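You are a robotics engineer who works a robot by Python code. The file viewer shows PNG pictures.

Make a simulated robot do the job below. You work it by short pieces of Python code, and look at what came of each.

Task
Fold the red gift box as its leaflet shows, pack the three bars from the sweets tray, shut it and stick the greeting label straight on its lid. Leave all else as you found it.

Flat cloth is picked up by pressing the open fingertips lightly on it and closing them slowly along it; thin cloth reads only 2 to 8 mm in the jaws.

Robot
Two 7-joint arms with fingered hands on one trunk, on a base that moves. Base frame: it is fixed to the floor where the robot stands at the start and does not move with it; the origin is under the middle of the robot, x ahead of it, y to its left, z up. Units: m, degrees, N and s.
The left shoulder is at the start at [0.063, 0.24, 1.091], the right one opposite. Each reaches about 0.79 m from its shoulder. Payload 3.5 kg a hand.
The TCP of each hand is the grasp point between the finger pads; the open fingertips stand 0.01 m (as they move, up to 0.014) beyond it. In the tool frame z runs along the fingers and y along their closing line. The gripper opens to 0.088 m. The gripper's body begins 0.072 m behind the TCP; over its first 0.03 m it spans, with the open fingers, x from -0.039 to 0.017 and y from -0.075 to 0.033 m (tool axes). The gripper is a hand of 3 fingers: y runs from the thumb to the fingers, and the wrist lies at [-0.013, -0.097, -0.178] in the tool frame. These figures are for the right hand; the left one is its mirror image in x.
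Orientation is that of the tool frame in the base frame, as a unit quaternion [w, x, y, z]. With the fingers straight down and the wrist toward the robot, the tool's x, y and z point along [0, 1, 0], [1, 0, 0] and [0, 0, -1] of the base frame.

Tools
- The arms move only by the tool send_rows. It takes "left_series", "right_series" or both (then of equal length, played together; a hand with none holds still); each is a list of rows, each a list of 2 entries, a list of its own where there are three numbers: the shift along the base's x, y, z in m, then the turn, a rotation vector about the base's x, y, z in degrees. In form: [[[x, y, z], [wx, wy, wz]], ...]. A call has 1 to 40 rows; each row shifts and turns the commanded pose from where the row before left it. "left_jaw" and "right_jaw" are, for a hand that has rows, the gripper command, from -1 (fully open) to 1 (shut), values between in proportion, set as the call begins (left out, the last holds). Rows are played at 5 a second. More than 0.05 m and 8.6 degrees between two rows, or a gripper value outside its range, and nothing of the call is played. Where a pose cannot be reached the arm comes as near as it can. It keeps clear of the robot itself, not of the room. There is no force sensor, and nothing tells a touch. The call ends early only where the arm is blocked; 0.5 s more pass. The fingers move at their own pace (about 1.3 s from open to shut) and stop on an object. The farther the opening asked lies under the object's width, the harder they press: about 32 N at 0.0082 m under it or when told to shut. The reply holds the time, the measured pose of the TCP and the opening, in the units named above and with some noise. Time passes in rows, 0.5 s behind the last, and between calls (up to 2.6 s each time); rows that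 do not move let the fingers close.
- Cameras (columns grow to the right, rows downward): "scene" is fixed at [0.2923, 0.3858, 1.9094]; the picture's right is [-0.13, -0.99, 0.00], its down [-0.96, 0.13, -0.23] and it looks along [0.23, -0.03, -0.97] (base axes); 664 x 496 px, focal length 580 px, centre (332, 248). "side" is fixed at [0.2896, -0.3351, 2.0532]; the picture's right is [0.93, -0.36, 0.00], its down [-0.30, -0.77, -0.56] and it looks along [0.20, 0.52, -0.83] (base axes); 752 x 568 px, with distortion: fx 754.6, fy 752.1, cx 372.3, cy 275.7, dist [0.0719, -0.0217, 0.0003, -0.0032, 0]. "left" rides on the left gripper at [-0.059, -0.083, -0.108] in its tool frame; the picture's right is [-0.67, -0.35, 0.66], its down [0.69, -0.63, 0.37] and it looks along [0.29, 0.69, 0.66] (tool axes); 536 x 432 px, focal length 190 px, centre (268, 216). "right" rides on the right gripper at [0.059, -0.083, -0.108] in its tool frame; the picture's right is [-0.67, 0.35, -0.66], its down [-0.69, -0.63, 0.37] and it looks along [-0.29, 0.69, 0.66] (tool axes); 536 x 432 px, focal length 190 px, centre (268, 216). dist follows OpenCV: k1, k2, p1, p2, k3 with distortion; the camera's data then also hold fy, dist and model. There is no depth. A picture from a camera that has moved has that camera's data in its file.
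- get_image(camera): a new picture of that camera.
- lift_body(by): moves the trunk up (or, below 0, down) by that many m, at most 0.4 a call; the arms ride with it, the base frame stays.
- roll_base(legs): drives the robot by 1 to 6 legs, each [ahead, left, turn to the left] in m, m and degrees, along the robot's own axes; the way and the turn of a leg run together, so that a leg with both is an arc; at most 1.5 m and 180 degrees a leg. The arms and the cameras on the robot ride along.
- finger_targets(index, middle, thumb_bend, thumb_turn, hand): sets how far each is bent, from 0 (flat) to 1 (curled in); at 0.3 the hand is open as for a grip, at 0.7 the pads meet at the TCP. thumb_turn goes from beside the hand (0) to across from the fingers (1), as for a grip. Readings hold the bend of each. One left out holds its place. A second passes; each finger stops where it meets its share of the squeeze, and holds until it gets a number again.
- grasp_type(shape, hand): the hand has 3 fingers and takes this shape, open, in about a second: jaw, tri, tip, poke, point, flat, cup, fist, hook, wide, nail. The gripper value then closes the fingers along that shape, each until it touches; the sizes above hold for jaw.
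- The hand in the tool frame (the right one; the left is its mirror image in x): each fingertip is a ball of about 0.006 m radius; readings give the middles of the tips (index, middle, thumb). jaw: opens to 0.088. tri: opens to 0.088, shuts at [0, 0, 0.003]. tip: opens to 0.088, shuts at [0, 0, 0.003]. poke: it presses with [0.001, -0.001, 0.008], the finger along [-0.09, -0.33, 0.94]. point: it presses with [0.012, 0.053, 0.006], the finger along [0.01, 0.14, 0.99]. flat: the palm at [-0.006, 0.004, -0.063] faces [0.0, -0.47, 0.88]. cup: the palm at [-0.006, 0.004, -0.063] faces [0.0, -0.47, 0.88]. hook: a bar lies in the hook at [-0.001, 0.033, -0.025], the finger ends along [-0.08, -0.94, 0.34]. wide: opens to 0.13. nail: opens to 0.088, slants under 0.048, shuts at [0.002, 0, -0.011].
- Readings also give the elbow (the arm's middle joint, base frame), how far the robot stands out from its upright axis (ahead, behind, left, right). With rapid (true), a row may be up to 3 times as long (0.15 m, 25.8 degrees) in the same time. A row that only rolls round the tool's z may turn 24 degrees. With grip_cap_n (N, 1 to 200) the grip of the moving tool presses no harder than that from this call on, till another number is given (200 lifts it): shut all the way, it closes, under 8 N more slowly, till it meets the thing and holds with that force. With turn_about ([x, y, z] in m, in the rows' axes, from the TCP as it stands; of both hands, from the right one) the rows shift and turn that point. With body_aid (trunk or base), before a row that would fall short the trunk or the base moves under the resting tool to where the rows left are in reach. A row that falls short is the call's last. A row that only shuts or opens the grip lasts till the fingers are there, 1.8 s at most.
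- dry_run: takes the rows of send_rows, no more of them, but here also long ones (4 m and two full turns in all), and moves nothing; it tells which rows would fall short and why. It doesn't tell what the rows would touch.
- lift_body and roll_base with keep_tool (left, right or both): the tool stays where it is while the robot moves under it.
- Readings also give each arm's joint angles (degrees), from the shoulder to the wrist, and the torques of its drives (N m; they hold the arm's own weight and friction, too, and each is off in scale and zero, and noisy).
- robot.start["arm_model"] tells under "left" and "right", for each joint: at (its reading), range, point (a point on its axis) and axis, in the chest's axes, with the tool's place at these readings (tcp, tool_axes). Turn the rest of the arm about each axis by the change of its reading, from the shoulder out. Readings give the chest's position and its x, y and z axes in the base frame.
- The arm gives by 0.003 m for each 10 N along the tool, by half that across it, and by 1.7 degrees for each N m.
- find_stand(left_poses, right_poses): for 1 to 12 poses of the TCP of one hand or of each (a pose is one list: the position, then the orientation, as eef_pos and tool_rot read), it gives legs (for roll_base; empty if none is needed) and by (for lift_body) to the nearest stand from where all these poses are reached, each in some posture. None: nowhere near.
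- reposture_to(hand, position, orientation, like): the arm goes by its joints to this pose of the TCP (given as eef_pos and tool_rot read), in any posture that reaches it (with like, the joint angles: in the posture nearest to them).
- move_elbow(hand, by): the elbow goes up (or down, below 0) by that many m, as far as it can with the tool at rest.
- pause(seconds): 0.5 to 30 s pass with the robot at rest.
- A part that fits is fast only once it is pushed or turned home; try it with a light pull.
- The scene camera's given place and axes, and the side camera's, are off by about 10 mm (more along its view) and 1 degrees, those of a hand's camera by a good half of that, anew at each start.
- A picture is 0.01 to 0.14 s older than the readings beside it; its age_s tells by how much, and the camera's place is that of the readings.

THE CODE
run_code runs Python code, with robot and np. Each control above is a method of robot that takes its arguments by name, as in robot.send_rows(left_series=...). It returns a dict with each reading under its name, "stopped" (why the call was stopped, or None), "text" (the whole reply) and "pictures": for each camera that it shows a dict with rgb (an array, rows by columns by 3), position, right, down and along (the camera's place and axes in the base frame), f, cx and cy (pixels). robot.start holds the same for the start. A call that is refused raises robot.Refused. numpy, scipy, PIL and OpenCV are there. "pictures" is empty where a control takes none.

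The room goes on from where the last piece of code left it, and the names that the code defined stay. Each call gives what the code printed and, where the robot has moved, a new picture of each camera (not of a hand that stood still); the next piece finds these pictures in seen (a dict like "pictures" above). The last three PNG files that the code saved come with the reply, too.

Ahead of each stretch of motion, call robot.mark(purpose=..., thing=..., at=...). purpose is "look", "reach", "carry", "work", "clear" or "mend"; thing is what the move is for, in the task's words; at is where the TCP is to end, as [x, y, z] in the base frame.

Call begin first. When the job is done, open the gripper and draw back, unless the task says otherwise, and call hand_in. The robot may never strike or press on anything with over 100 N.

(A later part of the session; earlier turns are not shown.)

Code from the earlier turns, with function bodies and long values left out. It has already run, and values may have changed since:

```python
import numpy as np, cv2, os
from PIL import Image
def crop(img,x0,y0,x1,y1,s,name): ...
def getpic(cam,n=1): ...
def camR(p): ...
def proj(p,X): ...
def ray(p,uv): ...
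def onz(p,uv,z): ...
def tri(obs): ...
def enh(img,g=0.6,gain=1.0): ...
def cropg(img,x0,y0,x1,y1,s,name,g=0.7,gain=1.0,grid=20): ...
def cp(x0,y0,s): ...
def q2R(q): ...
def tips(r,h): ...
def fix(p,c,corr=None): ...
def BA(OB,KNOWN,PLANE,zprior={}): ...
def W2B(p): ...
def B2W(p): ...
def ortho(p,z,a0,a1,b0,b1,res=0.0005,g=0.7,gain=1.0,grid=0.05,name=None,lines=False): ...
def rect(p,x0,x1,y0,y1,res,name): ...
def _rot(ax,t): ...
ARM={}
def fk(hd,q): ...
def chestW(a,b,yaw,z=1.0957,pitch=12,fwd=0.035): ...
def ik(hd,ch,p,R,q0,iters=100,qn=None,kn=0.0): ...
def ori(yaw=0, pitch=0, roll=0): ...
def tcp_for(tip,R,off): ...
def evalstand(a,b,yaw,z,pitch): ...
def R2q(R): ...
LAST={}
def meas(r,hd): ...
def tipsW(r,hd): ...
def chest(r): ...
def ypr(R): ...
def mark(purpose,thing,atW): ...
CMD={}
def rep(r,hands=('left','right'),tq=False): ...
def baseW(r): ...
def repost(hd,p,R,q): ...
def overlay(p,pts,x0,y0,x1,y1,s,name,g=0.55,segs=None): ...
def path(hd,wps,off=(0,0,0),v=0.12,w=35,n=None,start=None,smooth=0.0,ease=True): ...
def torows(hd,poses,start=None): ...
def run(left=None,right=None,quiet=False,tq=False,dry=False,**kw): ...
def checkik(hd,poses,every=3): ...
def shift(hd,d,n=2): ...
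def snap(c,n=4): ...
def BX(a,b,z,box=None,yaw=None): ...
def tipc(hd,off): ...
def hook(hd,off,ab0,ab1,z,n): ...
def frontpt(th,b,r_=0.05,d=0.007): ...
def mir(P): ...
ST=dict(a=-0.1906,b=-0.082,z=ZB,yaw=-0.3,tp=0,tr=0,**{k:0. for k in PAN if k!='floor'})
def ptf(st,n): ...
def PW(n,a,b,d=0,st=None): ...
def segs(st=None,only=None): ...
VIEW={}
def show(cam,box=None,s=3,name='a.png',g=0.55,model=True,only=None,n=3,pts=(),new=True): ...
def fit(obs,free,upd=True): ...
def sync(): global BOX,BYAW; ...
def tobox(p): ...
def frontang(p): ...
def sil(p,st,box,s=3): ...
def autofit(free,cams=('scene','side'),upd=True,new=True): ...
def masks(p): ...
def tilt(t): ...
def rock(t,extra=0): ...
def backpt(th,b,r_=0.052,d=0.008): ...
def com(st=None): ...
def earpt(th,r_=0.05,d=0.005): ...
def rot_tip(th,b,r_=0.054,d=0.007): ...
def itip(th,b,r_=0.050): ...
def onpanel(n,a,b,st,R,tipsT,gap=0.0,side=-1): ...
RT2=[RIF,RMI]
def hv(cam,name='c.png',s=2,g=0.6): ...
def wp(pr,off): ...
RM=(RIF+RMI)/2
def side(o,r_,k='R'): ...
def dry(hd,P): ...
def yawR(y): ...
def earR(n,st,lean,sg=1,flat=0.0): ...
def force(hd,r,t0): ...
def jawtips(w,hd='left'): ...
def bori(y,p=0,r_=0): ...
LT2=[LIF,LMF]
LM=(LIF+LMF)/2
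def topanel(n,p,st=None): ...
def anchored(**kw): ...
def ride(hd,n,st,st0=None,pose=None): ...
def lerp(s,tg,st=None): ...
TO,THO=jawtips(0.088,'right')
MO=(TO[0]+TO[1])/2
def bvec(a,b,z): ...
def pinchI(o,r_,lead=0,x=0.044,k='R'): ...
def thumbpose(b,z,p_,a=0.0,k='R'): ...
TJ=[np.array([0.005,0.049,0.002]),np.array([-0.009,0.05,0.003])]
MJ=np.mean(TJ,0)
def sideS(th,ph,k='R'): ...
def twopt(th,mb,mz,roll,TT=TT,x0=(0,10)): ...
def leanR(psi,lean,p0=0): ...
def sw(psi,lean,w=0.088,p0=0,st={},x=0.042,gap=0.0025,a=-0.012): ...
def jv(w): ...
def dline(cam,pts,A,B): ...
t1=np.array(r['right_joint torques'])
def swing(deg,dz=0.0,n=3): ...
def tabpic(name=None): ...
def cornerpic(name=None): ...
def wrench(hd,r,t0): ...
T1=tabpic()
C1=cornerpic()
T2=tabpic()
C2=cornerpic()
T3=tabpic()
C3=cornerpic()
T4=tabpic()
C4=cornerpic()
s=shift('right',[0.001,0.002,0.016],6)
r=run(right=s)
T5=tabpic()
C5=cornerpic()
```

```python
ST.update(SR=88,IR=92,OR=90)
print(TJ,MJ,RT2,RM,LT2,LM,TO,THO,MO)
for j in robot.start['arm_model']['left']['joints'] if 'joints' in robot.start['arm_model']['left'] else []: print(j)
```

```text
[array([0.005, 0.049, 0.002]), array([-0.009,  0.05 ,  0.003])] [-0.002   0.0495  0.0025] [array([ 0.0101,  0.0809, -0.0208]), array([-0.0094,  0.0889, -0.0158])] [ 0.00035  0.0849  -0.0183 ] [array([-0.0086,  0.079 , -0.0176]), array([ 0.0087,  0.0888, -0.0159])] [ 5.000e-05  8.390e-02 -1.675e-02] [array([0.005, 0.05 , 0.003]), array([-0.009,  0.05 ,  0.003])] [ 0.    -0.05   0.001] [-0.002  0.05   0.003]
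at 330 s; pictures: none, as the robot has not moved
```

```python
print(ARM['left']['rng'])
def gripL(o,ph,dl,tau=0,x=0.05,a=-0.045,st=None,lead=0):
    st=dict(st or ST,**sideS(o,ph,'L')); Rb=yawR(st['yaw']); f=np.radians(ph+lead); d=np.radians(dl); t=np.radians(tau)
    u=np.array([0,np.cos(f),np.sin(f)]); n=np.array([0,-np.sin(f),np.cos(f)])
    z=np.cos(d)*np.array([1.,0,0])-np.sin(d)*u; y=n
    z,y=z*np.cos(t)-y*np.sin(t),y*np.cos(t)+z*np.sin(t)
    return PW('IL',a,0.183+x,-0.001,st),Rb@np.column_stack([np.cross(y,z),y,z])
def ikseq(hd,poses,q0=None,dz=0):
    r=LAST['r']; ch=chest(r); q=np.array(q0 if q0 is not None else r[hd+'_joint angles']); rg=ARM[hd]['rng']; out=[]
    for p,R in poses:
        q,e,pts=ik(hd,ch,p-[0,0,dz],R,q); out.append((np.round(q).astype(int),round(e,4),int(np.minimum(q-rg[:,0],rg[:,1]-q).min()),np.round(pts[3]+[0,0,dz],2),np.round(p+R@np.array([0.013 if hd=='left' else -0.013,-0.097,-0.178]),2)))
    return out
for yw in (11.3,25):
  st=dict(ST,yaw=yw)
  for dl in (30,50,70):
    print('yaw',yw,'delta',dl)
    seq=[(31,148),(35,120),(45,90),(50,60),(40,40),(20,20),(0,0)]
    P=[gripL(o,ph,dl,st=st) for o,ph in seq]
    P0=path('left',[P[0]],n=8)
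    for sq,o_ in zip(seq,ikseq('left',P0+P)[8:]): print('  ',sq,*o_)
```

```text
[[ -66.  170.]
 [ -23.  147.]
 [-147.  147.]
 [   2.  144.]
 [-164.  164.]
 [-164.  164.]
 [-172.  172.]]
yaw 11.3 delta 30
   (31, 148) [  26   39  -55  121   30 -104  -30] 0.0 23 [-0.49  0.11  0.99] [-0.35 -0.14  1.01]
   (35, 120) [ 19  54 -46 128  27 -68 -27] 0.0001 15 [-0.54  0.18  1.04] [-0.37 -0.05  1.03]
   (45, 90) [  5  62 -34 125  18 -24 -24] 0.0 19 [-0.6   0.2   1.06] [-0.38  0.03  1.01]
   (50, 60) [ -4  57 -28 111  12  18 -26] 0.0 33 [-0.64  0.19  1.04] [-0.39  0.08  0.94]
   (40, 40) [ -3  52 -30  95   8  48 -27] 0.0 49 [-0.64  0.17  1.02] [-0.4   0.11  0.87]
   (20, 20) [  2  42 -35  71   2  79 -25] 0.0 65 [-0.61  0.13  0.98] [-0.4   0.12  0.79]
   (0, 0) [ 13  27 -38  36  -8 114 -24] 0.0 33 [-0.55  0.06  0.95] [-0.4  0.1  0.7]
yaw 11.3 delta 50
   (31, 148) [  33   31  -52  113   54 -127   -9] 0.0 31 [-0.45  0.08  0.99] [-0.3  -0.17  1.03]
   (35, 120) [ 25  47 -40 124  55 -91 -19] 0.0 19 [-0.5   0.15  1.03] [-0.32 -0.07  1.06]
   (45, 90) [ 10  59 -26 123  66 -47 -41] 0.0001 20 [-0.58  0.2   1.06] [-0.34  0.03  1.05]
   (50, 60) [  -2   52  -14  108  130  -35 -104] 0.0 34 [-0.63  0.18  1.03] [-0.36  0.11  0.98]
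   (40, 40) [  -4   37   -5   90  157  -61 -115] 0.0001 7 [-0.64  0.12  0.97] [-0.36  0.15  0.9 ]
   (20, 20) [   5   16   19   62  162 -101  -97] 0.0002 2 [-0.59  0.04  0.93] [-0.37  0.17  0.8 ]
   (0, 0) [  34   16  145   15  101 -162  -56] 0.0191 2 [-0.48  0.04  0.96] [-0.36  0.15  0.7 ]
yaw 11.3 delta 70
   (31, 148) [  42   28  -51  101   81 -144   15] 0.0 20 [-0.41  0.05  1.01] [-0.24 -0.18  1.04]
   (35, 120) [  31   39  -33  115   79 -114   -7] 0.0001 29 [-0.47  0.12  1.01] [-0.26 -0.07  1.09]
   (45, 90) [ 15  43 -12 114  92 -86 -34] 0.0 29 [-0.54  0.14  1.  ] [-0.29  0.04  1.08]
   (50, 60) [  5  37   1 100 123 -79 -65] 0.0 41 [-0.59  0.13  0.98] [-0.3   0.14  1.  ]
   (40, 40) [  6  32   5  80 148 -90 -80] 0.0 16 [-0.59  0.1   0.96] [-0.31  0.18  0.92]
   (20, 20) [  18   18   28   46  162 -131  -69] 0.0002 2 [-0.52  0.05  0.95] [-0.32  0.2   0.81]
   (0, 0) [  17  -12   67  108  117 -151  170] 0.8946 2 [-0.54 -0.09  0.92] [-0.31  0.19  0.7 ]
yaw 25 delta 30
   (31, 148) [  25   28  -55  118   33 -125  -13] 0.0 26 [-0.49  0.06  0.96] [-0.36 -0.19  1.01]
   (35, 120) [ 20  45 -53 132  22 -93  -6] 0.0001 12 [-0.53  0.14  1.  ] [-0.39 -0.11  1.03]
   (45, 90) [  5  57 -44 134  -5 -51   9] 0.0 9 [-0.6   0.19  1.04] [-0.43 -0.04  1.01]
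   (50, 60) [-20  36 -16 122 -50   2  26] 0.0 21 [-0.72  0.1   0.98] [-0.45  0.02  0.94]
   (40, 40) [-23  13   0 107 -50  40   9] 0.0 36 [-0.74 -0.    0.94] [-0.46  0.04  0.87]
   (20, 20) [-17   7   5  86 -42  68  -3] 0.0 29 [-0.7  -0.03  0.93] [-0.47  0.05  0.79]
   (0, 0) [ -6   5   6  57 -39  98 -13] 0.0001 28 [-0.64 -0.03  0.92] [-0.46  0.03  0.7 ]
yaw 25 delta 50
   (31, 148) [  30   20  -48  110   59 -148   10] 0.0 15 [-0.46  0.03  0.96] [-0.3  -0.2   1.03]
   (35, 120) [  25   39  -43  128   51 -110    4] 0.0 15 [-0.5   0.12  1.  ] [-0.34 -0.11  1.06]
   (45, 90) [  6  54 -30 134  39 -59  -8] 0.0 9 [-0.59  0.18  1.03] [-0.39 -0.02  1.05]
   (50, 60) [ -9  59 -25 124  31  -3 -21] 0.0 20 [-0.66  0.19  1.05] [-0.42  0.05  0.98]
   (40, 40) [ -8  59 -33 108  22  37 -25] 0.0 36 [-0.66  0.19  1.05] [-0.44  0.09  0.9 ]
   (20, 20) [ -3  49 -40  83   8  73 -24] 0.0 60 [-0.64  0.16  1.  ] [-0.45  0.11  0.8 ]
   (0, 0) [  7  31 -43  48  -9 114 -26] 0.0 45 [-0.59  0.08  0.95] [-0.44  0.09  0.7 ]
yaw 25 delta 70
   (31, 148) [  42   23  -50   99   97 -162   44] 0.0001 2 [-0.41  0.03  1.01] [-0.24 -0.2   1.04]
   (35, 120) [  24   26  -27  119   75 -133   12] 0.0 24 [-0.49  0.06  0.97] [-0.29 -0.1   1.09]
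   (45, 90) [  7  30  -7 127  76 -96 -17] 0.0 17 [-0.58  0.09  0.95] [-0.34  0.    1.08]
   (50, 60) [ -7  25   7 117 102 -72 -55] 0.0 26 [-0.66  0.07  0.94] [-0.38  0.09  1.  ]
   (40, 40) [-10  19  13 101 131 -77 -79] 0.0002 32 [-0.67  0.04  0.94] [-0.4   0.13  0.92]
   (20, 20) [ -4  16  14  74 161 -97 -91] 0.0001 3 [-0.64  0.03  0.93] [-0.41  0.15  0.81]
   (0, 0) [  19   10   56   25  162 -162  -55] 0.1025 2 [-0.52  0.02  0.94] [-0.4   0.14  0.7 ]
at 330 s; pictures: none, as the robot has not moved
```

```python
sync()
p0,R0=CMD['right']; print(tobox(p0),ypr(R0))
Rpin=bori(70,0,0)
ppin=BX(0.0,-0.030,0.802+0.009-0.0035)
P=path('right',[(BX(-0.047,-0.103,0.845),bori(86,0,22)),(BX(-0.022,-0.095,0.892),bori(80,0,8)),(BX(-0.004,-0.034,0.890),bori(72,0,2)),(ppin+[0,0,0.012],Rpin)],v=0.12,smooth=0.12)
P+=path('right',[(ppin,Rpin)],start=P[-1],n=3)
checkik('right',P)
for p,R in P: 
    f,t=jawtips(0.06,'right'); print(np.round(tobox(p+R@t),3),np.round(tobox(p+R@f[0]),3))
```

```text
[-0.06134389 -0.1048928   0.82041876] [99.3  0.6 29.1]
right ik err 0.0001 margin 26 [ 42.   3. -27.  64.  69. -80. -23.] end [ 42.   3. -27.  64.  69. -80. -23.] elbow [-0.37 -0.49  0.99]
[-0.057 -0.14   0.83 ] [-0.059 -0.068  0.831]
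[-0.05  -0.139  0.844] [-0.051 -0.066  0.844]
[-0.043 -0.136  0.859] [-0.041 -0.064  0.859]
[-0.035 -0.133  0.877] [-0.03  -0.061  0.876]
[-0.028 -0.124  0.889] [-0.02  -0.053  0.888]
[-0.023 -0.105  0.89 ] [-0.012 -0.034  0.889]
[-0.019 -0.084  0.89 ] [-0.004 -0.013  0.888]
[-0.015 -0.07   0.882] [0.002 0.    0.88 ]
[-0.014 -0.067  0.864] [0.004 0.003 0.863]
[-0.013 -0.066  0.847] [0.005 0.004 0.845]
[-0.013 -0.065  0.831] [0.007 0.005 0.829]
[-0.012 -0.064  0.819] [0.008 0.006 0.817]
[-0.012 -0.064  0.815] [0.008 0.006 0.813]
[-0.012 -0.064  0.81 ] [0.008 0.006 0.808]
[-0.012 -0.064  0.807] [0.008 0.006 0.805]
at 330 s; pictures: none, as the robot has not moved
```

```python
Rpin=bori(70,1.5,0); ppin=BX(0.0,-0.030,0.8065)
P=path('right',[(BX(-0.047,-0.103,0.845),bori(86,0,22)),(BX(-0.022,-0.095,0.894),bori(80,0,8)),(BX(-0.004,-0.034,0.892),bori(72,0,2)),(ppin+[0,0,0.012],Rpin)],v=0.12,smooth=0.12)
mark('reach','gift box: pin its floor',ppin)
r=run(right=P,right_jaw=jv(0.06),grip_cap_n=200,quiet=True); tR0=np.array(r['right_joint torques'])
r=run(right=path('right',[(ppin,Rpin)],n=3)); print(force('right',r,tR0))
show('right',(180,100,400,330),4,'a.png',only=['floor','OL','SL','IL','B','F','FL','BL'])
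show('left',(215,20,345,145),7,'b.png',model=False)
```

```text
R t334.3 p[-0.1382 -0.2174  0.8124] ypr[81.7  0.8  0. ] w0.0584 err[-0.6  1.5  5.9] 0.8deg
   q [ 46  11 -41  66  78 -70 -20] elb [-0.34 -0.52  1.01] bend [0.43, 0.43, 0.44, 0.99] tips [[-0.1375, -0.1812, 0.8102], [-0.1237, -0.1844, 0.8099], [-0.145, -0.2545, 0.8099]]
[  1.7   1.7 -11.8]
at 334 s; pictures: scene, right, side, a.png, b.png
```

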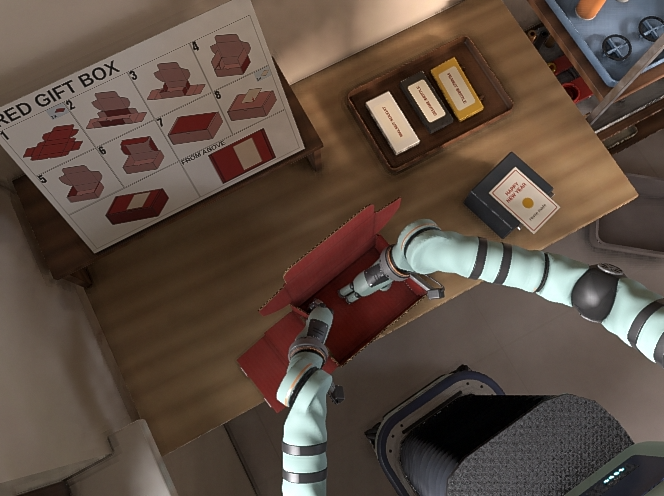

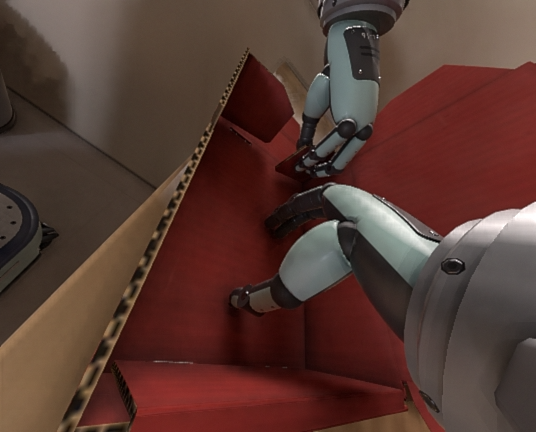

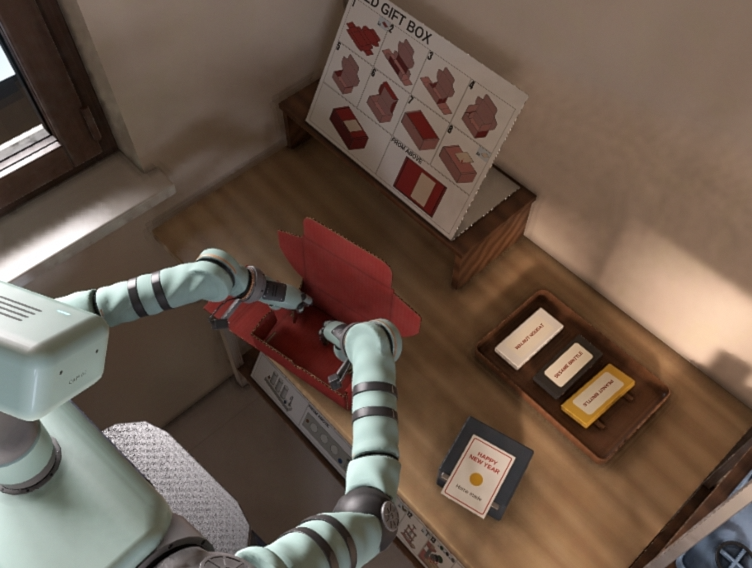

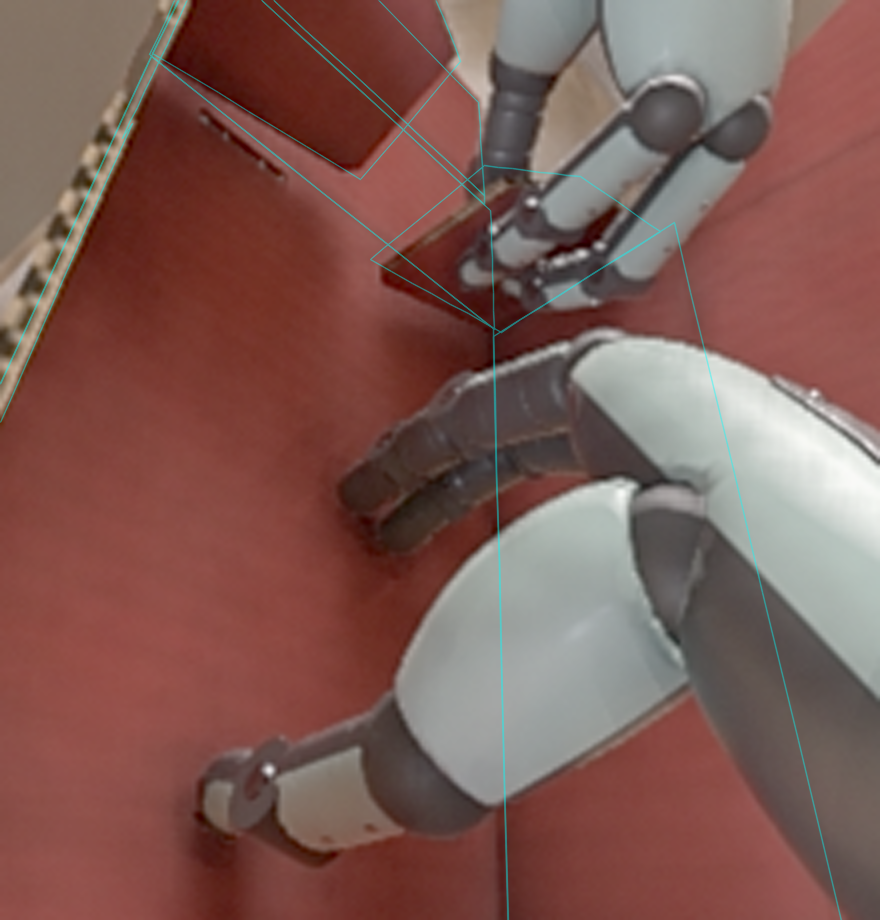

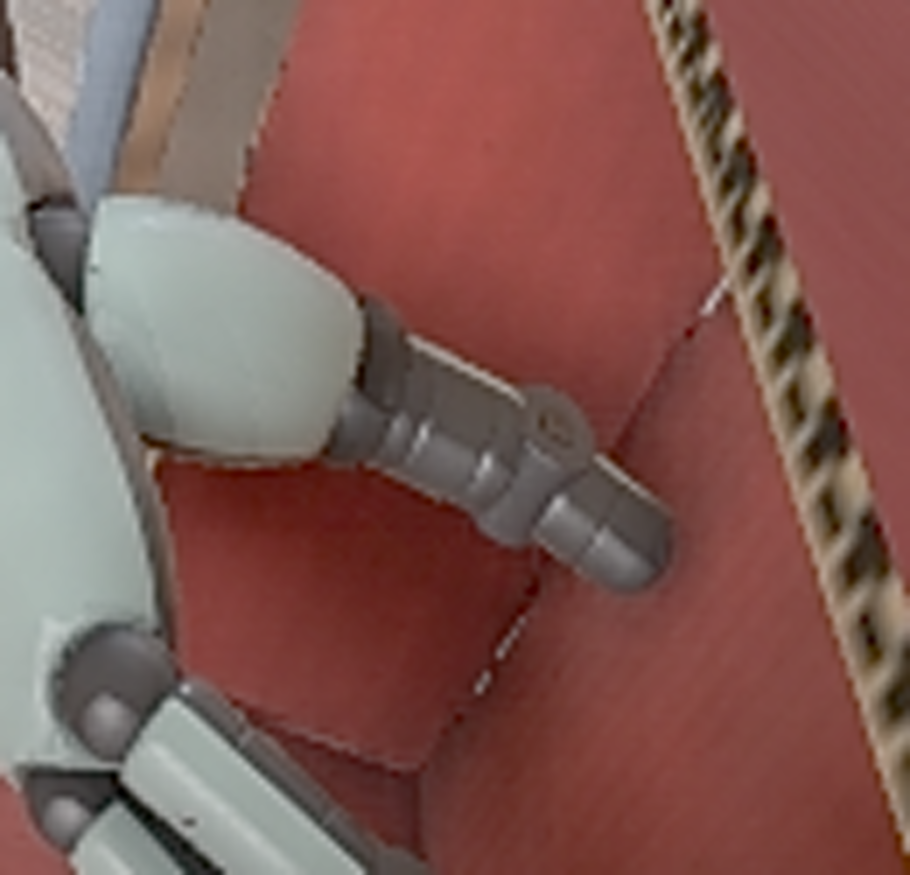

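```python
show('right',(50,335,430,432),3,'a.png',model=False)
p0,R0=CMD['left']; print(tobox(p0))
P=path('left',[(BX(0.028,0.108,0.838),R0),(BX(0.02,0.122,0.87),R0),(BX(0.005,0.135,0.905),bori(-50,9,15))],v=0.07,smooth=0.12)
mark('clear','back left ear: let go',P[-1][0])
r=run(left=P,left_jaw=jv(0.024))
show('right',(180,20,400,250),4,'b.png',only=['floor','OL','SL','IL','B','F','FL','BL'])
show('scene',None,4,'c.png')
```

```text
[0.02787029 0.08601011 0.8337    ]
L t337.2 p[-0.1628 -0.0566  0.9041] ypr[-38.7   9.   15. ] w0.0260 err[ 2.3 -0.5 -0.9] 0.0deg
   q [ 18  38 -19 114  58 -73   7] elb [-0.53  0.12  0.99] bend [0.6, 0.59, 0.58, 1.0] tips [[-0.1523, -0.0713, 0.903], [-0.1431, -0.0615, 0.9059], [-0.1765, -0.0437, 0.8996]]
at 337 s; pictures: scene, right, left, side, a.png, b.png, c.png
```

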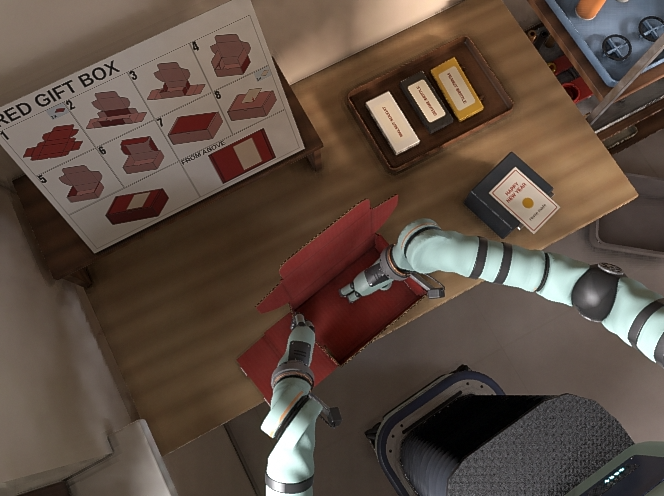

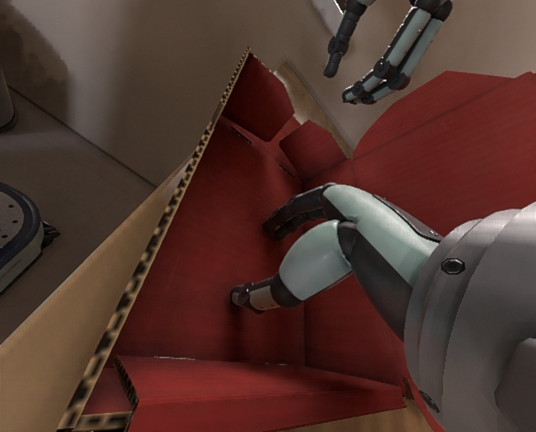

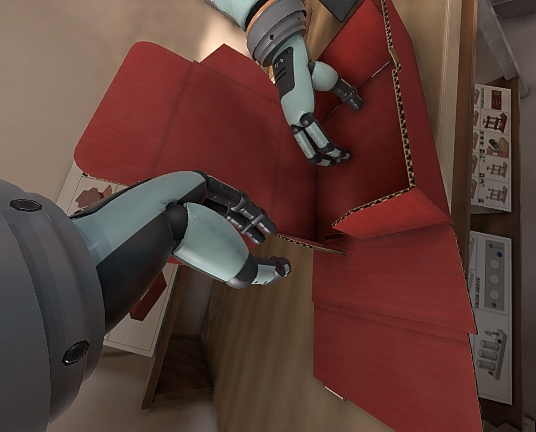

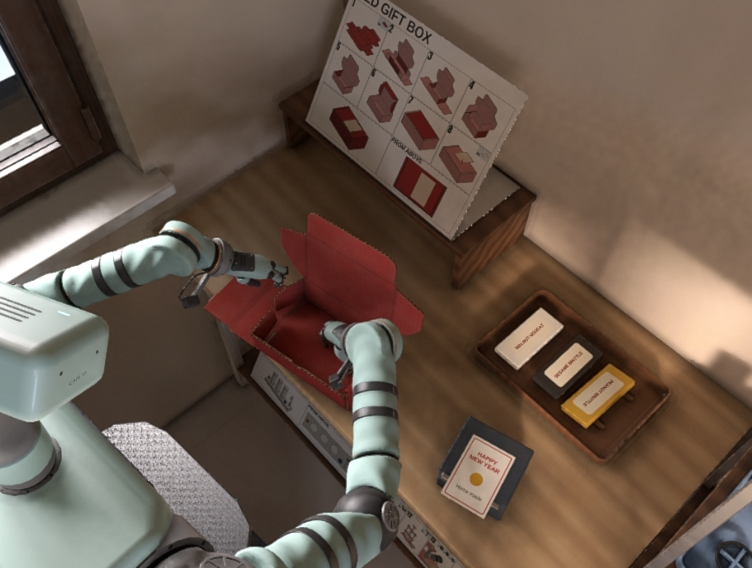

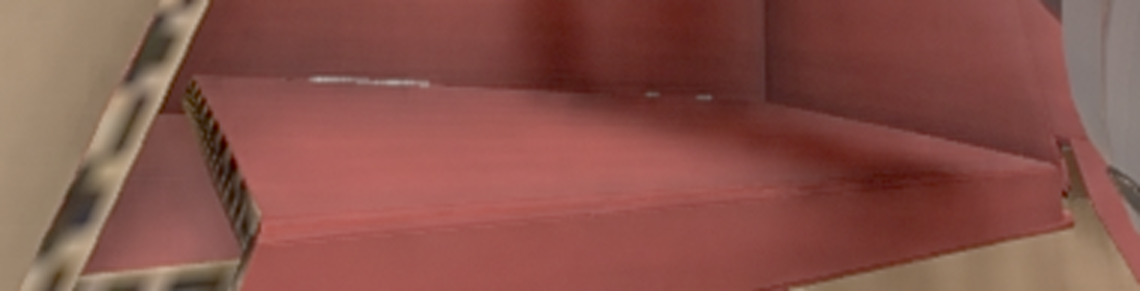

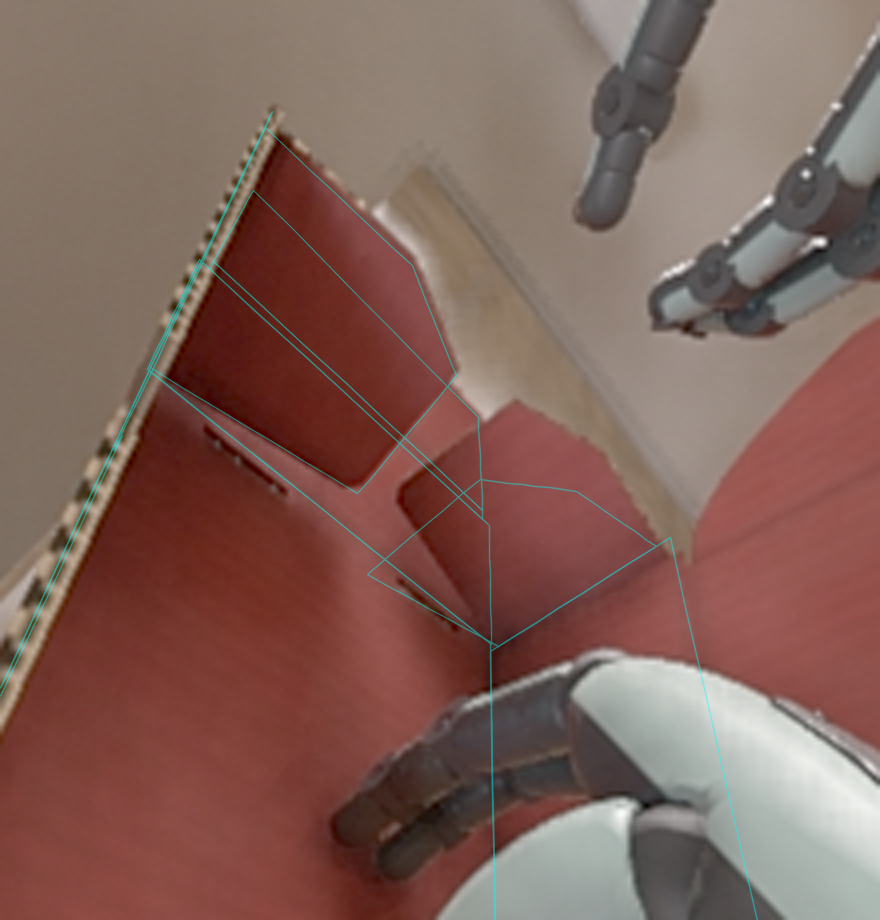

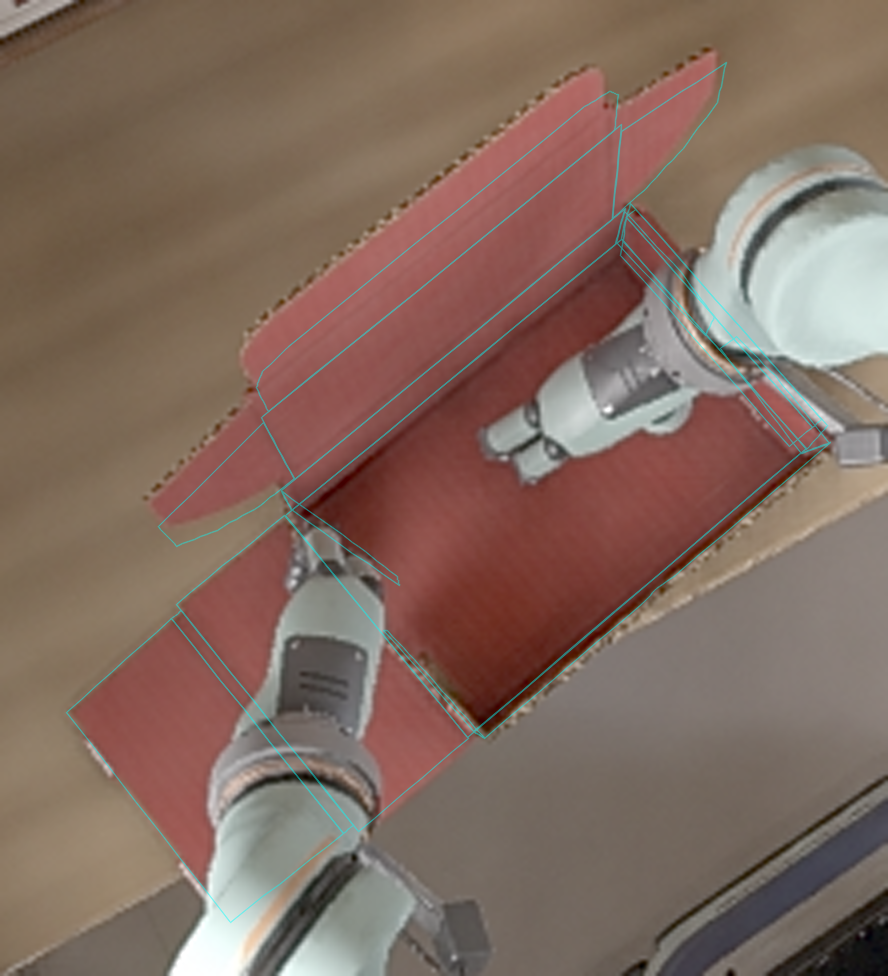

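```python
ST.update(B=85,BL=75)
show('left',(260,150,500,432),4,'a.png',only=['floor','OL','SL','IL','B','F','FL','BL'])
show('side',(190,200,440,420),4,'c.png',n=4)
```

```text
at 337 s; pictures: a.png, c.png
```

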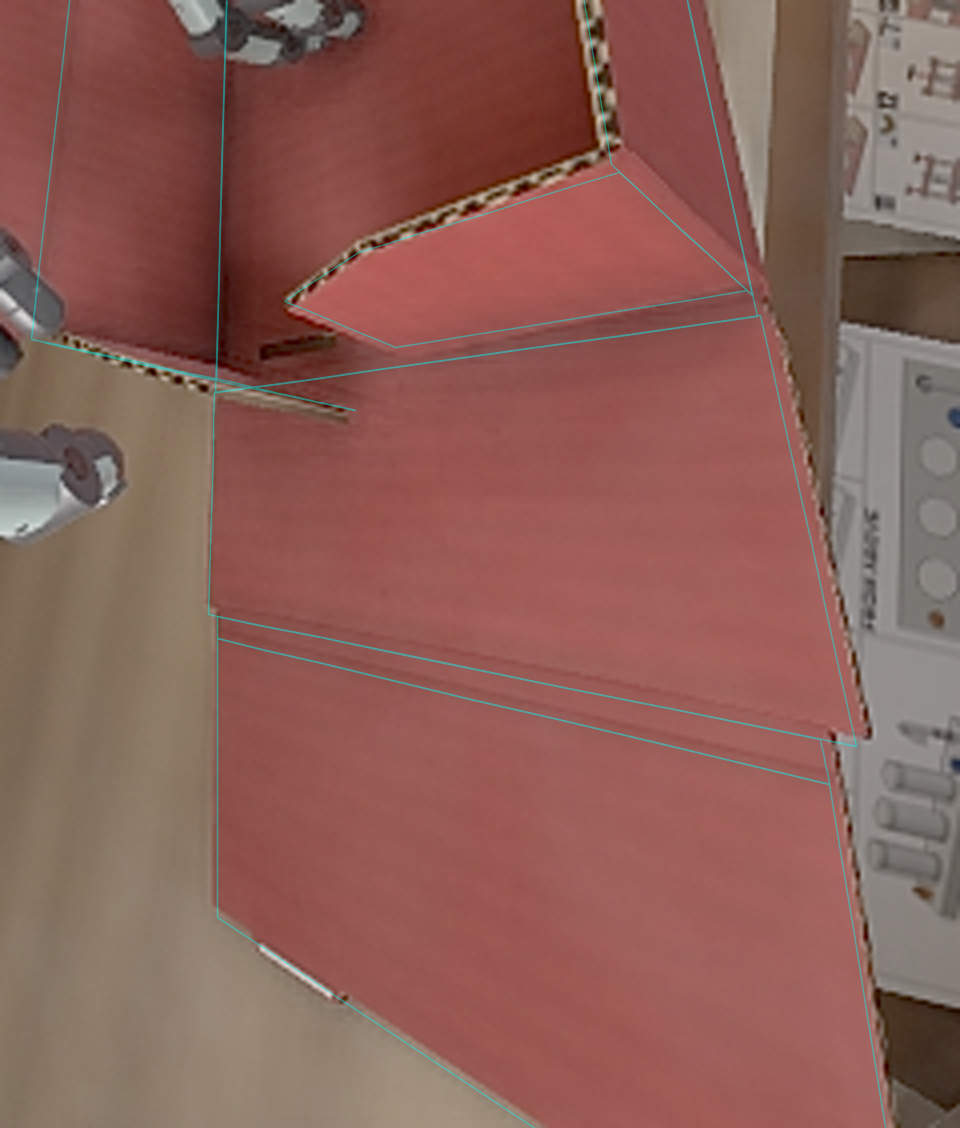

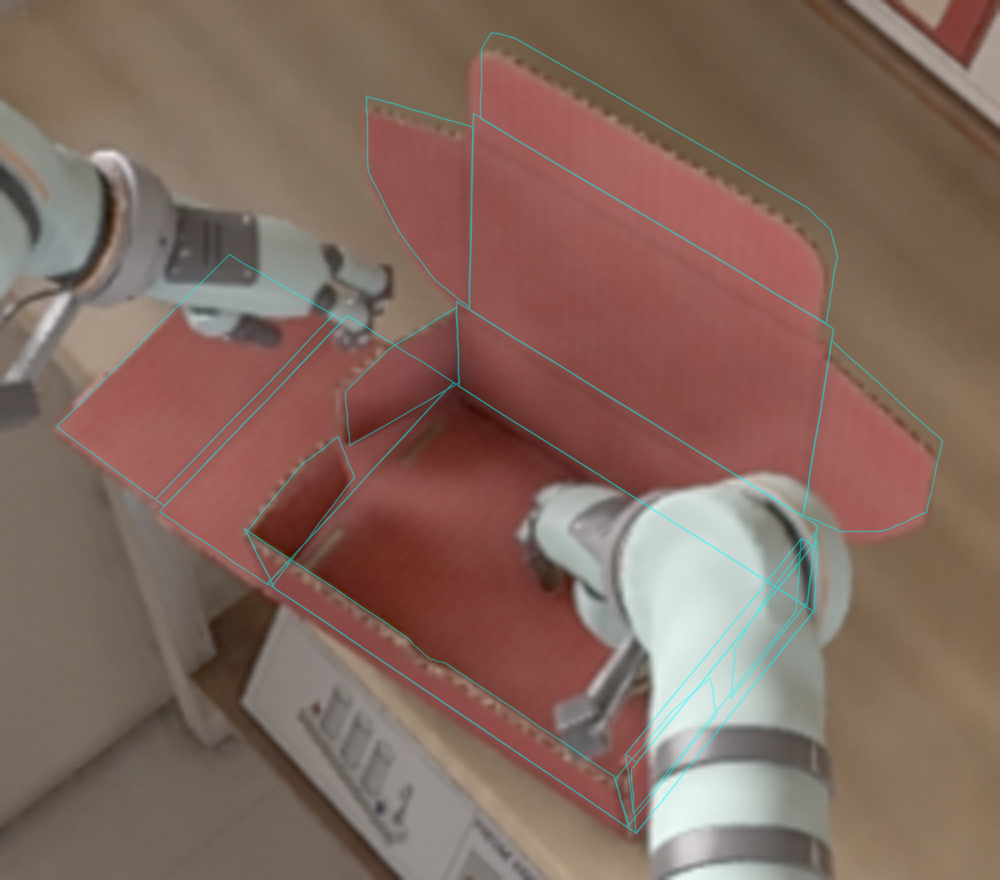

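```python
ST.update(B=86,BL=74,a=-0.1445,b=-0.1905); sync()
ft=jawtips(0.0,'left')[0]
def earpose(be,yw,pt,gap=0.0): return onpanel('BL',0.119,0.149,dict(BL=be,B=87),bori(yw,pt,0),ft,gap=gap)
W_=[earpose(74,-72,22,0.012),earpose(80,-72,22),earpose(100,-66,25),earpose(120,-55,28),earpose(140,-42,32),earpose(158,-30,35)]
for p,R in W_: print(np.round(tobox(p),3),np.round(p+R@np.array([0.013,-0.097,-0.178]),3))
pre=(W_[0][0]+[0,0,0.025],W_[0][1])
P=path('left',[pre]+W_,v=0.08,w=30,smooth=0.1)
checkik('left',P); print(len(P))
mark('work','back left ear: set its crease',P[-1][0])
r=run(left=P,left_jaw=1)
show('right',(180,60,400,290),4,'b.png',model=False)
ST['BL']=158
show('side',(240,220,400,380),6,'c.png',n=3,only=['BL','B','floor'])
```

```text
[0.032 0.145 0.854] [-0.207  0.101  0.983]
[0.027 0.129 0.854] [-0.209  0.084  0.983]
[0.023 0.112 0.854] [-0.228  0.064  0.974]
[0.025 0.094 0.853] [-0.252  0.033  0.965]
[0.032 0.079 0.853] [-0.274 -0.005  0.952]
[0.041 0.069 0.852] [-0.286 -0.044  0.942]
left ik err 0.0001 margin 31 [  8.   8.  -9.  98.  41. -35. -15.] end [  8.   8.  -9.  98.  41. -35. -15.] elbow [-0.57 -0.01  0.92]
19
L t341.5 p[-0.1173 -0.116   0.8528] ypr[-18.5  34.7   0.2] w0.0000 err[ 0.5 -1.2  1.1] 0.4deg
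   q [  7   8  -8  99  40 -36 -14] elb [-0.57 -0.01  0.92] bend [0.72, 0.73, 0.77, 1.0] tips [[-0.1172, -0.1216, 0.8514], [-0.1153, -0.1072, 0.85], [-0.1135, -0.116, 0.8565]]
at 342 s; pictures: scene, left, side, b.png, c.png
```

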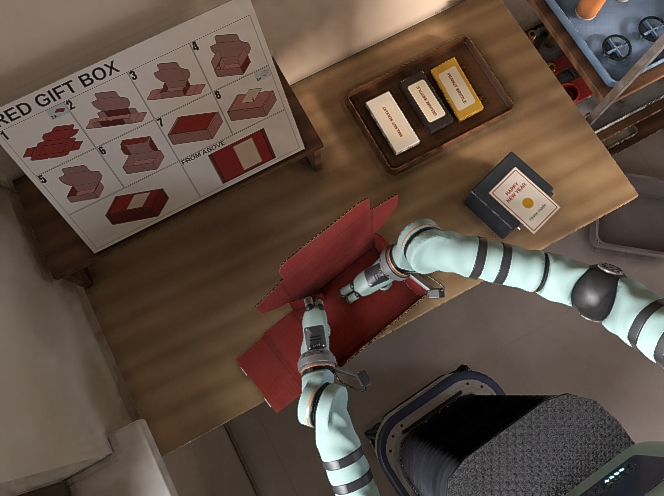

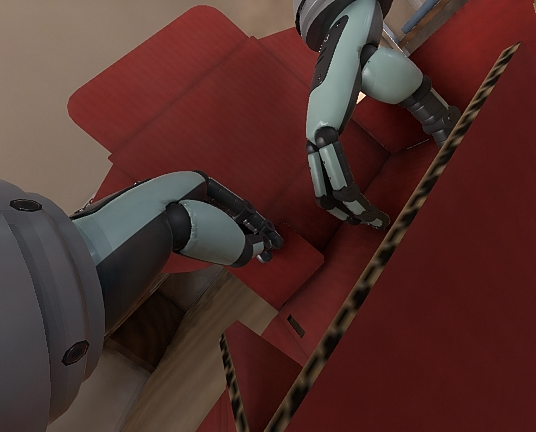

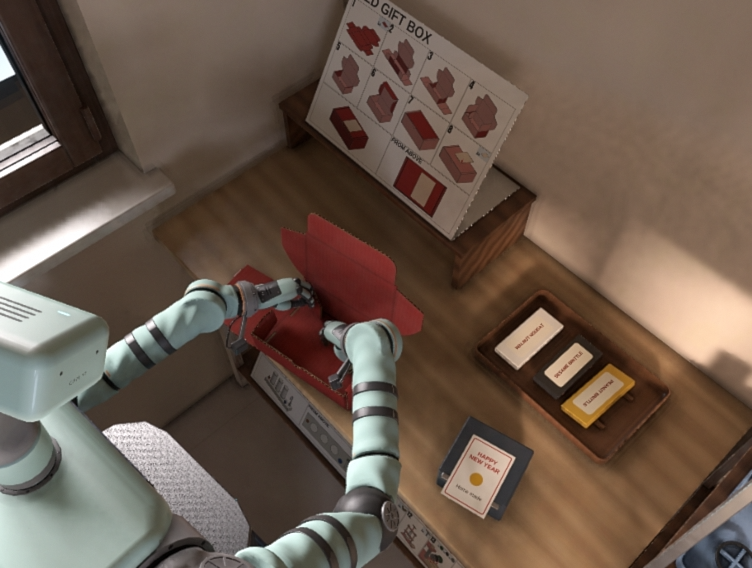

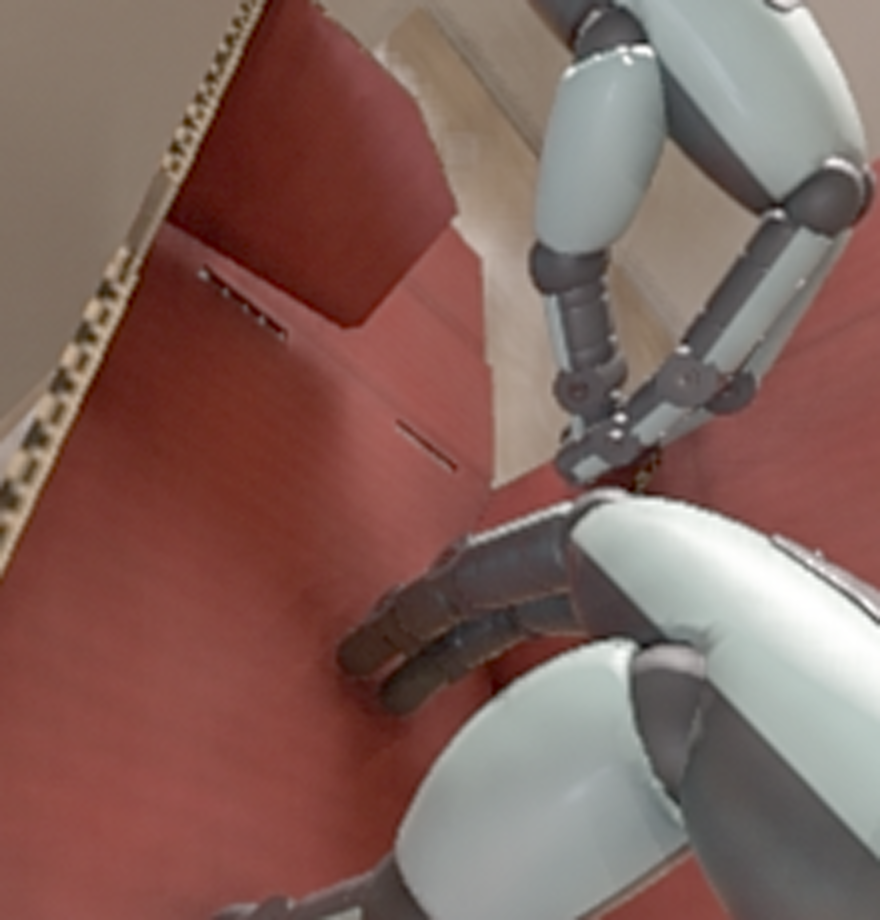

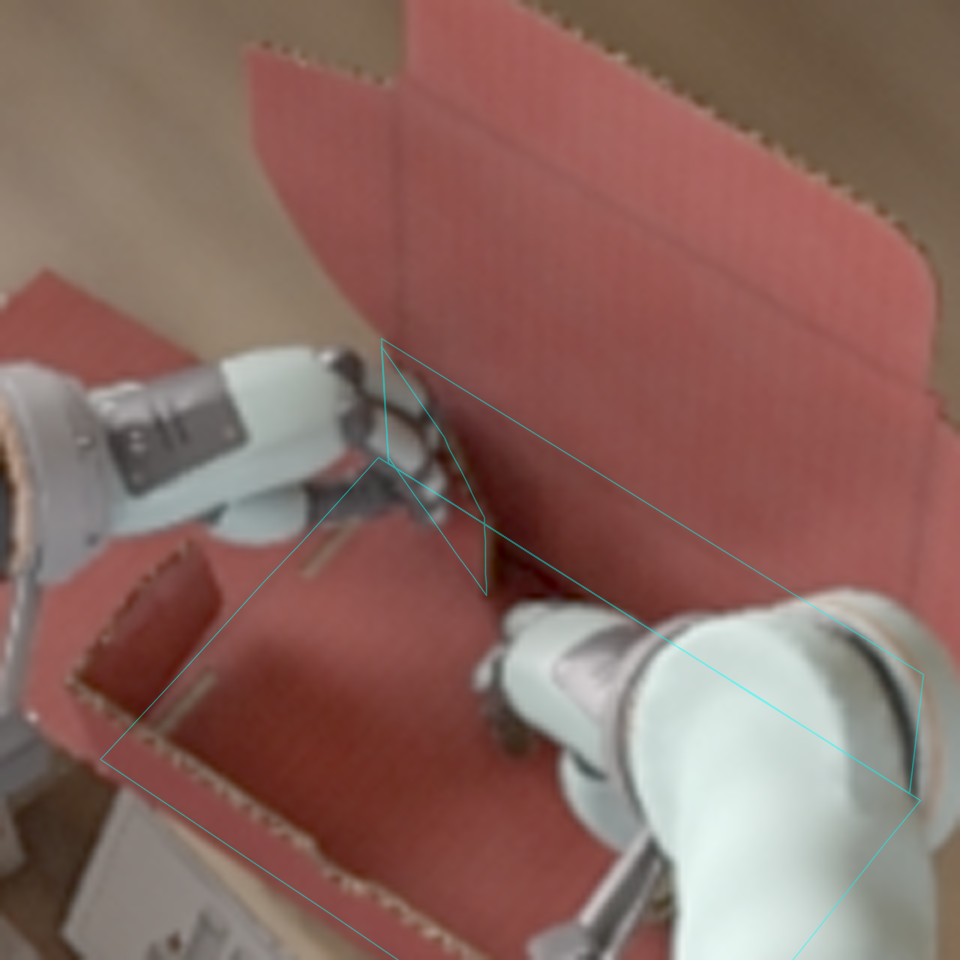

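```python
print(B2W(VIEW['side'][0]['position']), B2W(snap('scene',1)['position']))
show('side',(180,300,420,568),4,'a.png',model=False)
show('scene',(200,330,480,496),4,'b.png',model=False)
```

```text
[-0.53696199 -0.75095343  2.0662996 ] [-0.2717415  -0.07317945  1.93673402]
at 342 s; pictures: a.png, b.png
```

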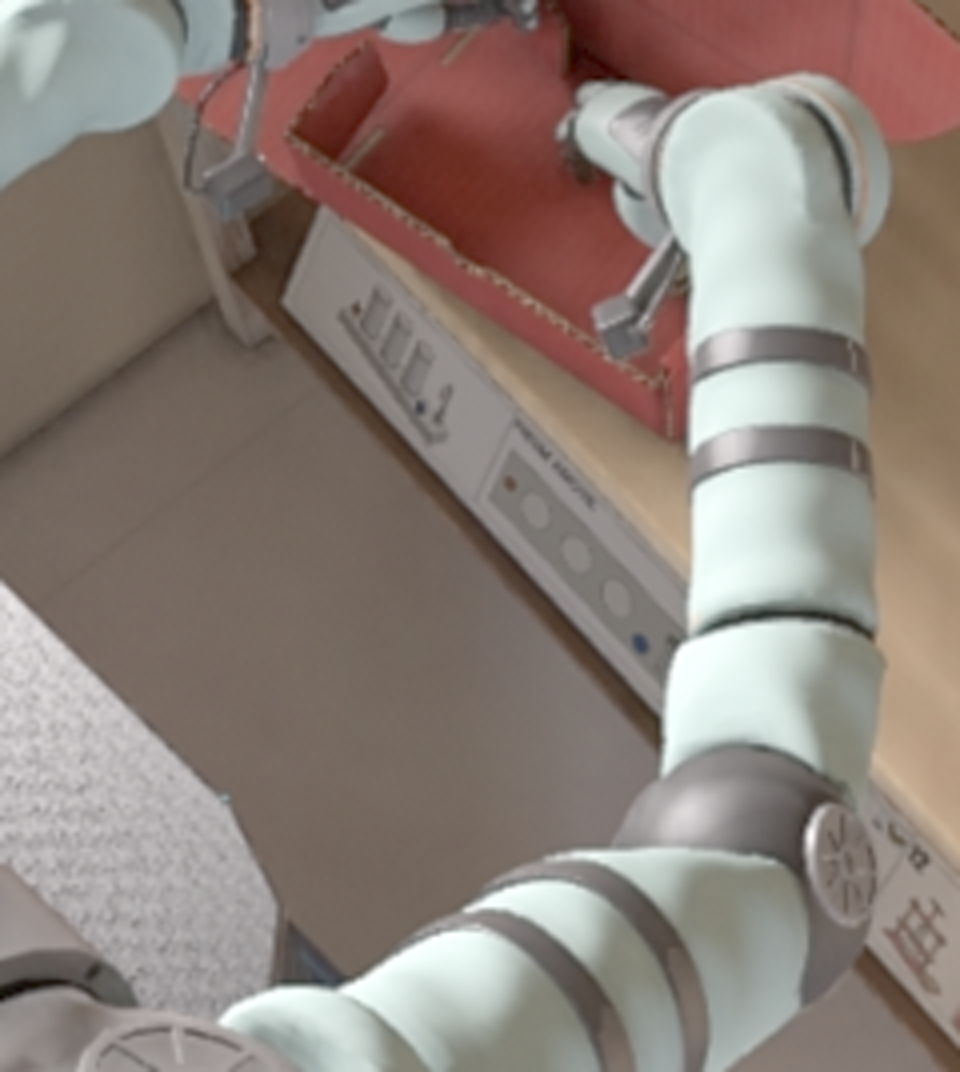

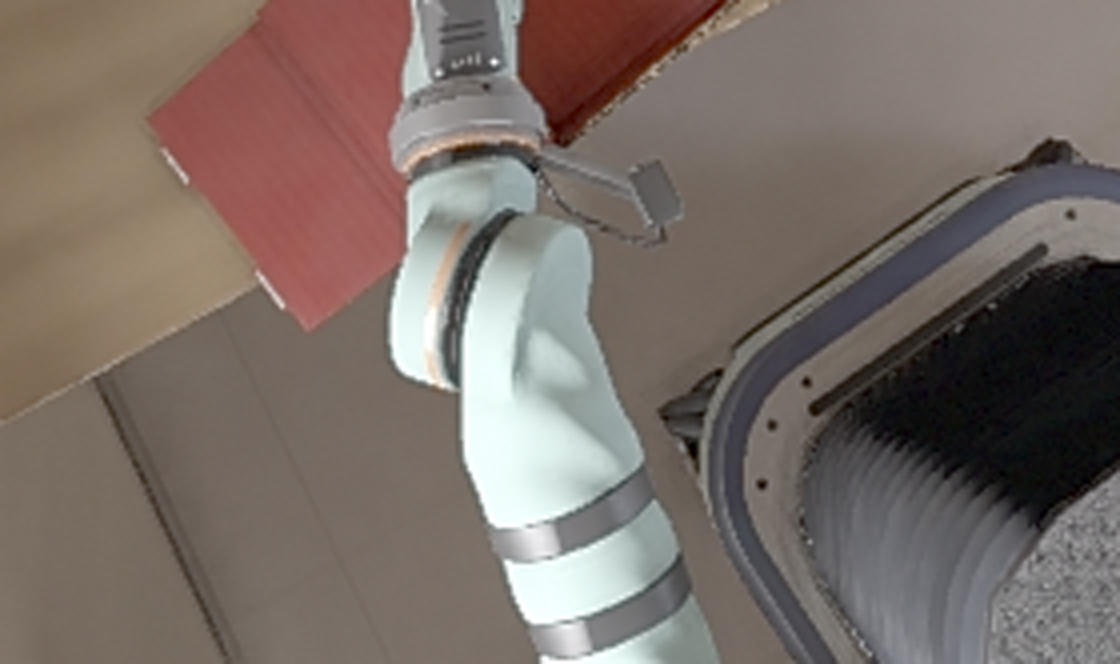

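```python
ST['BL']=86
GX,GA,GD=0.048,-0.051,30
pg,Rg=gripL(0,0,GD,x=GX,a=GA); print(pg,ypr(Rg))
e1=earpose(135,-40,32); e2=earpose(112,-42,30)
pre=pg-Rg[:,2]*0.036
P=path('left',[e1,(e2[0]+[0,0,0.012],e2[1]),(np.array([-0.15,-0.075,0.90]),ori(-25,33,0)),(np.array([-0.245,0.02,0.872]),ori(-20,56,0)),(pre+[-0.008,0.003,0.016],ori(-19,82,0)),(pre,Rg)],v=0.12,w=35,smooth=0.15)
checkik('left',P); print(len(P))
cam=np.array([-0.059,-0.083,-0.108])
print(np.round([np.r_[p,p+R@cam] for p,R in P[::2]],3))
dry('left',P)
```

```text
[-0.2398512   0.02599515  0.801     ] [-18.7  90.    0. ]
left ik err 0.0001 margin 34 [  1.  27.  -9. 110.  59. -35. -15.] end [  8.  32. -44.  43.  -3. 116. -29.] elbow [-0.58  0.08  0.95]
19
[[-0.123 -0.111  0.852 -0.265 -0.117  0.895]
 [-0.136 -0.098  0.858 -0.275 -0.088  0.906]
 [-0.147 -0.081  0.884 -0.287 -0.074  0.932]
 [-0.166 -0.059  0.895 -0.31  -0.059  0.931]
 [-0.197 -0.028  0.886 -0.344 -0.031  0.905]
 [-0.227  0.002  0.877 -0.375 -0.004  0.879]
 [-0.252  0.024  0.861 -0.399  0.014  0.841]
 [-0.268  0.033  0.837 -0.409  0.02   0.791]
 [-0.278  0.039  0.817 -0.409  0.021  0.749]
 [-0.274  0.038  0.801 -0.395  0.016  0.718]]
every row is in reach
left fingertips at the last pose, as now bent (base frame): [[0.249, 0.486, 0.801], [0.248, 0.5, 0.799], [0.246, 0.492, 0.806]]
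at 342 s; pictures: scene, side
```

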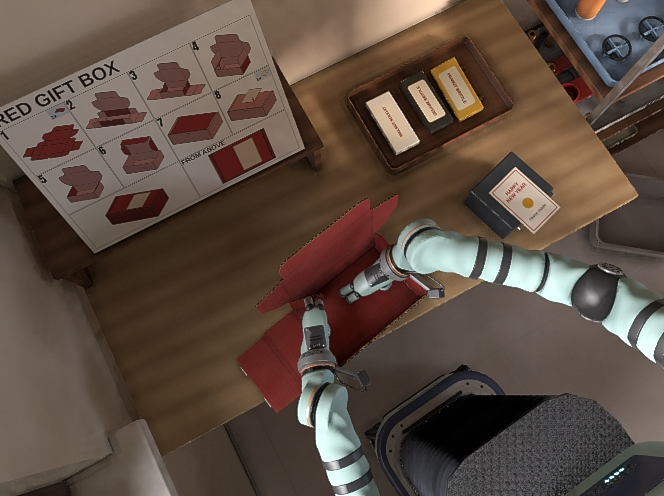

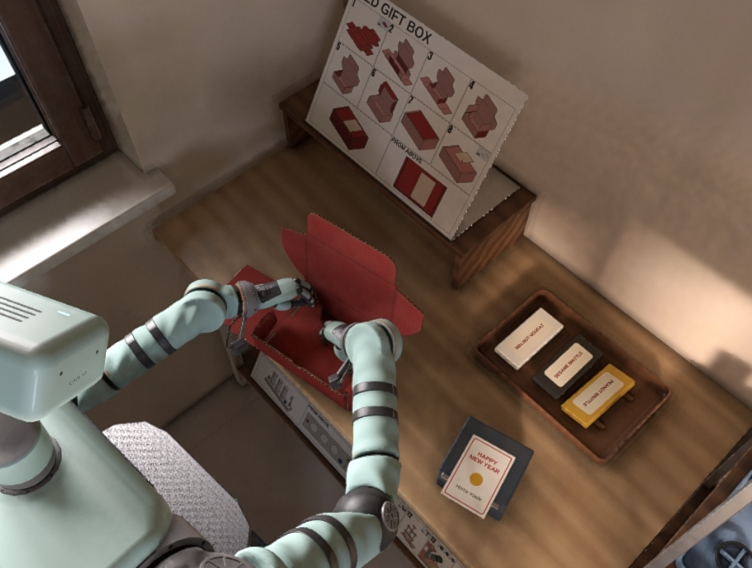

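```python
P=path('left',[e1,(e2[0]+[0,0,0.012],e2[1]),(np.array([-0.15,-0.075,0.90]),ori(-25,33,0))],v=0.09,w=35,smooth=0.15)
mark('clear','back left ear: let go',P[-1][0]); run(left=P,quiet=True)
P=path('left',[(np.array([-0.245,0.02,0.872]),ori(-20,56,0)),(pre+[-0.008,0.003,0.018],ori(-19,82,0)),(pre+[0,0,0.001],Rg)],v=0.12,w=35,smooth=0.15)
mark('reach','left side panel: its overhanging corner',pg)
r=run(left=P,left_jaw=jv(0.028))
show('right',(180,20,400,250),4,'b.png',only=['floor','OL','SL','IL','B','F','FL','BL'])
show('left',(150,100,450,380),3,'a.png',only=['OL','SL','IL','F'],pts=[pg]+list(tipsW(r,'left')))
show('scene',(215,300,355,460),6,'c.png',only=['OL','SL','IL','F','floor','BL'],pts=[pg]+list(tipsW(r,'left')))
```

```text
L t346.7 p[-0.2754  0.0377  0.8025] ypr[-18.8  90.   -0.1] w0.0284 err[-1.4  0.2  0.5] 0.2deg
   q [  7  33 -44  46  -3 114 -28] elb [-0.59  0.09  0.96] bend [0.58, 0.58, 0.58, 1.0] tips [[-0.2745, 0.031, 0.8213], [-0.2695, 0.045, 0.822], [-0.2736, 0.0374, 0.7808]]
at 347 s; pictures: scene, left, side, b.png, a.png, c.png
```

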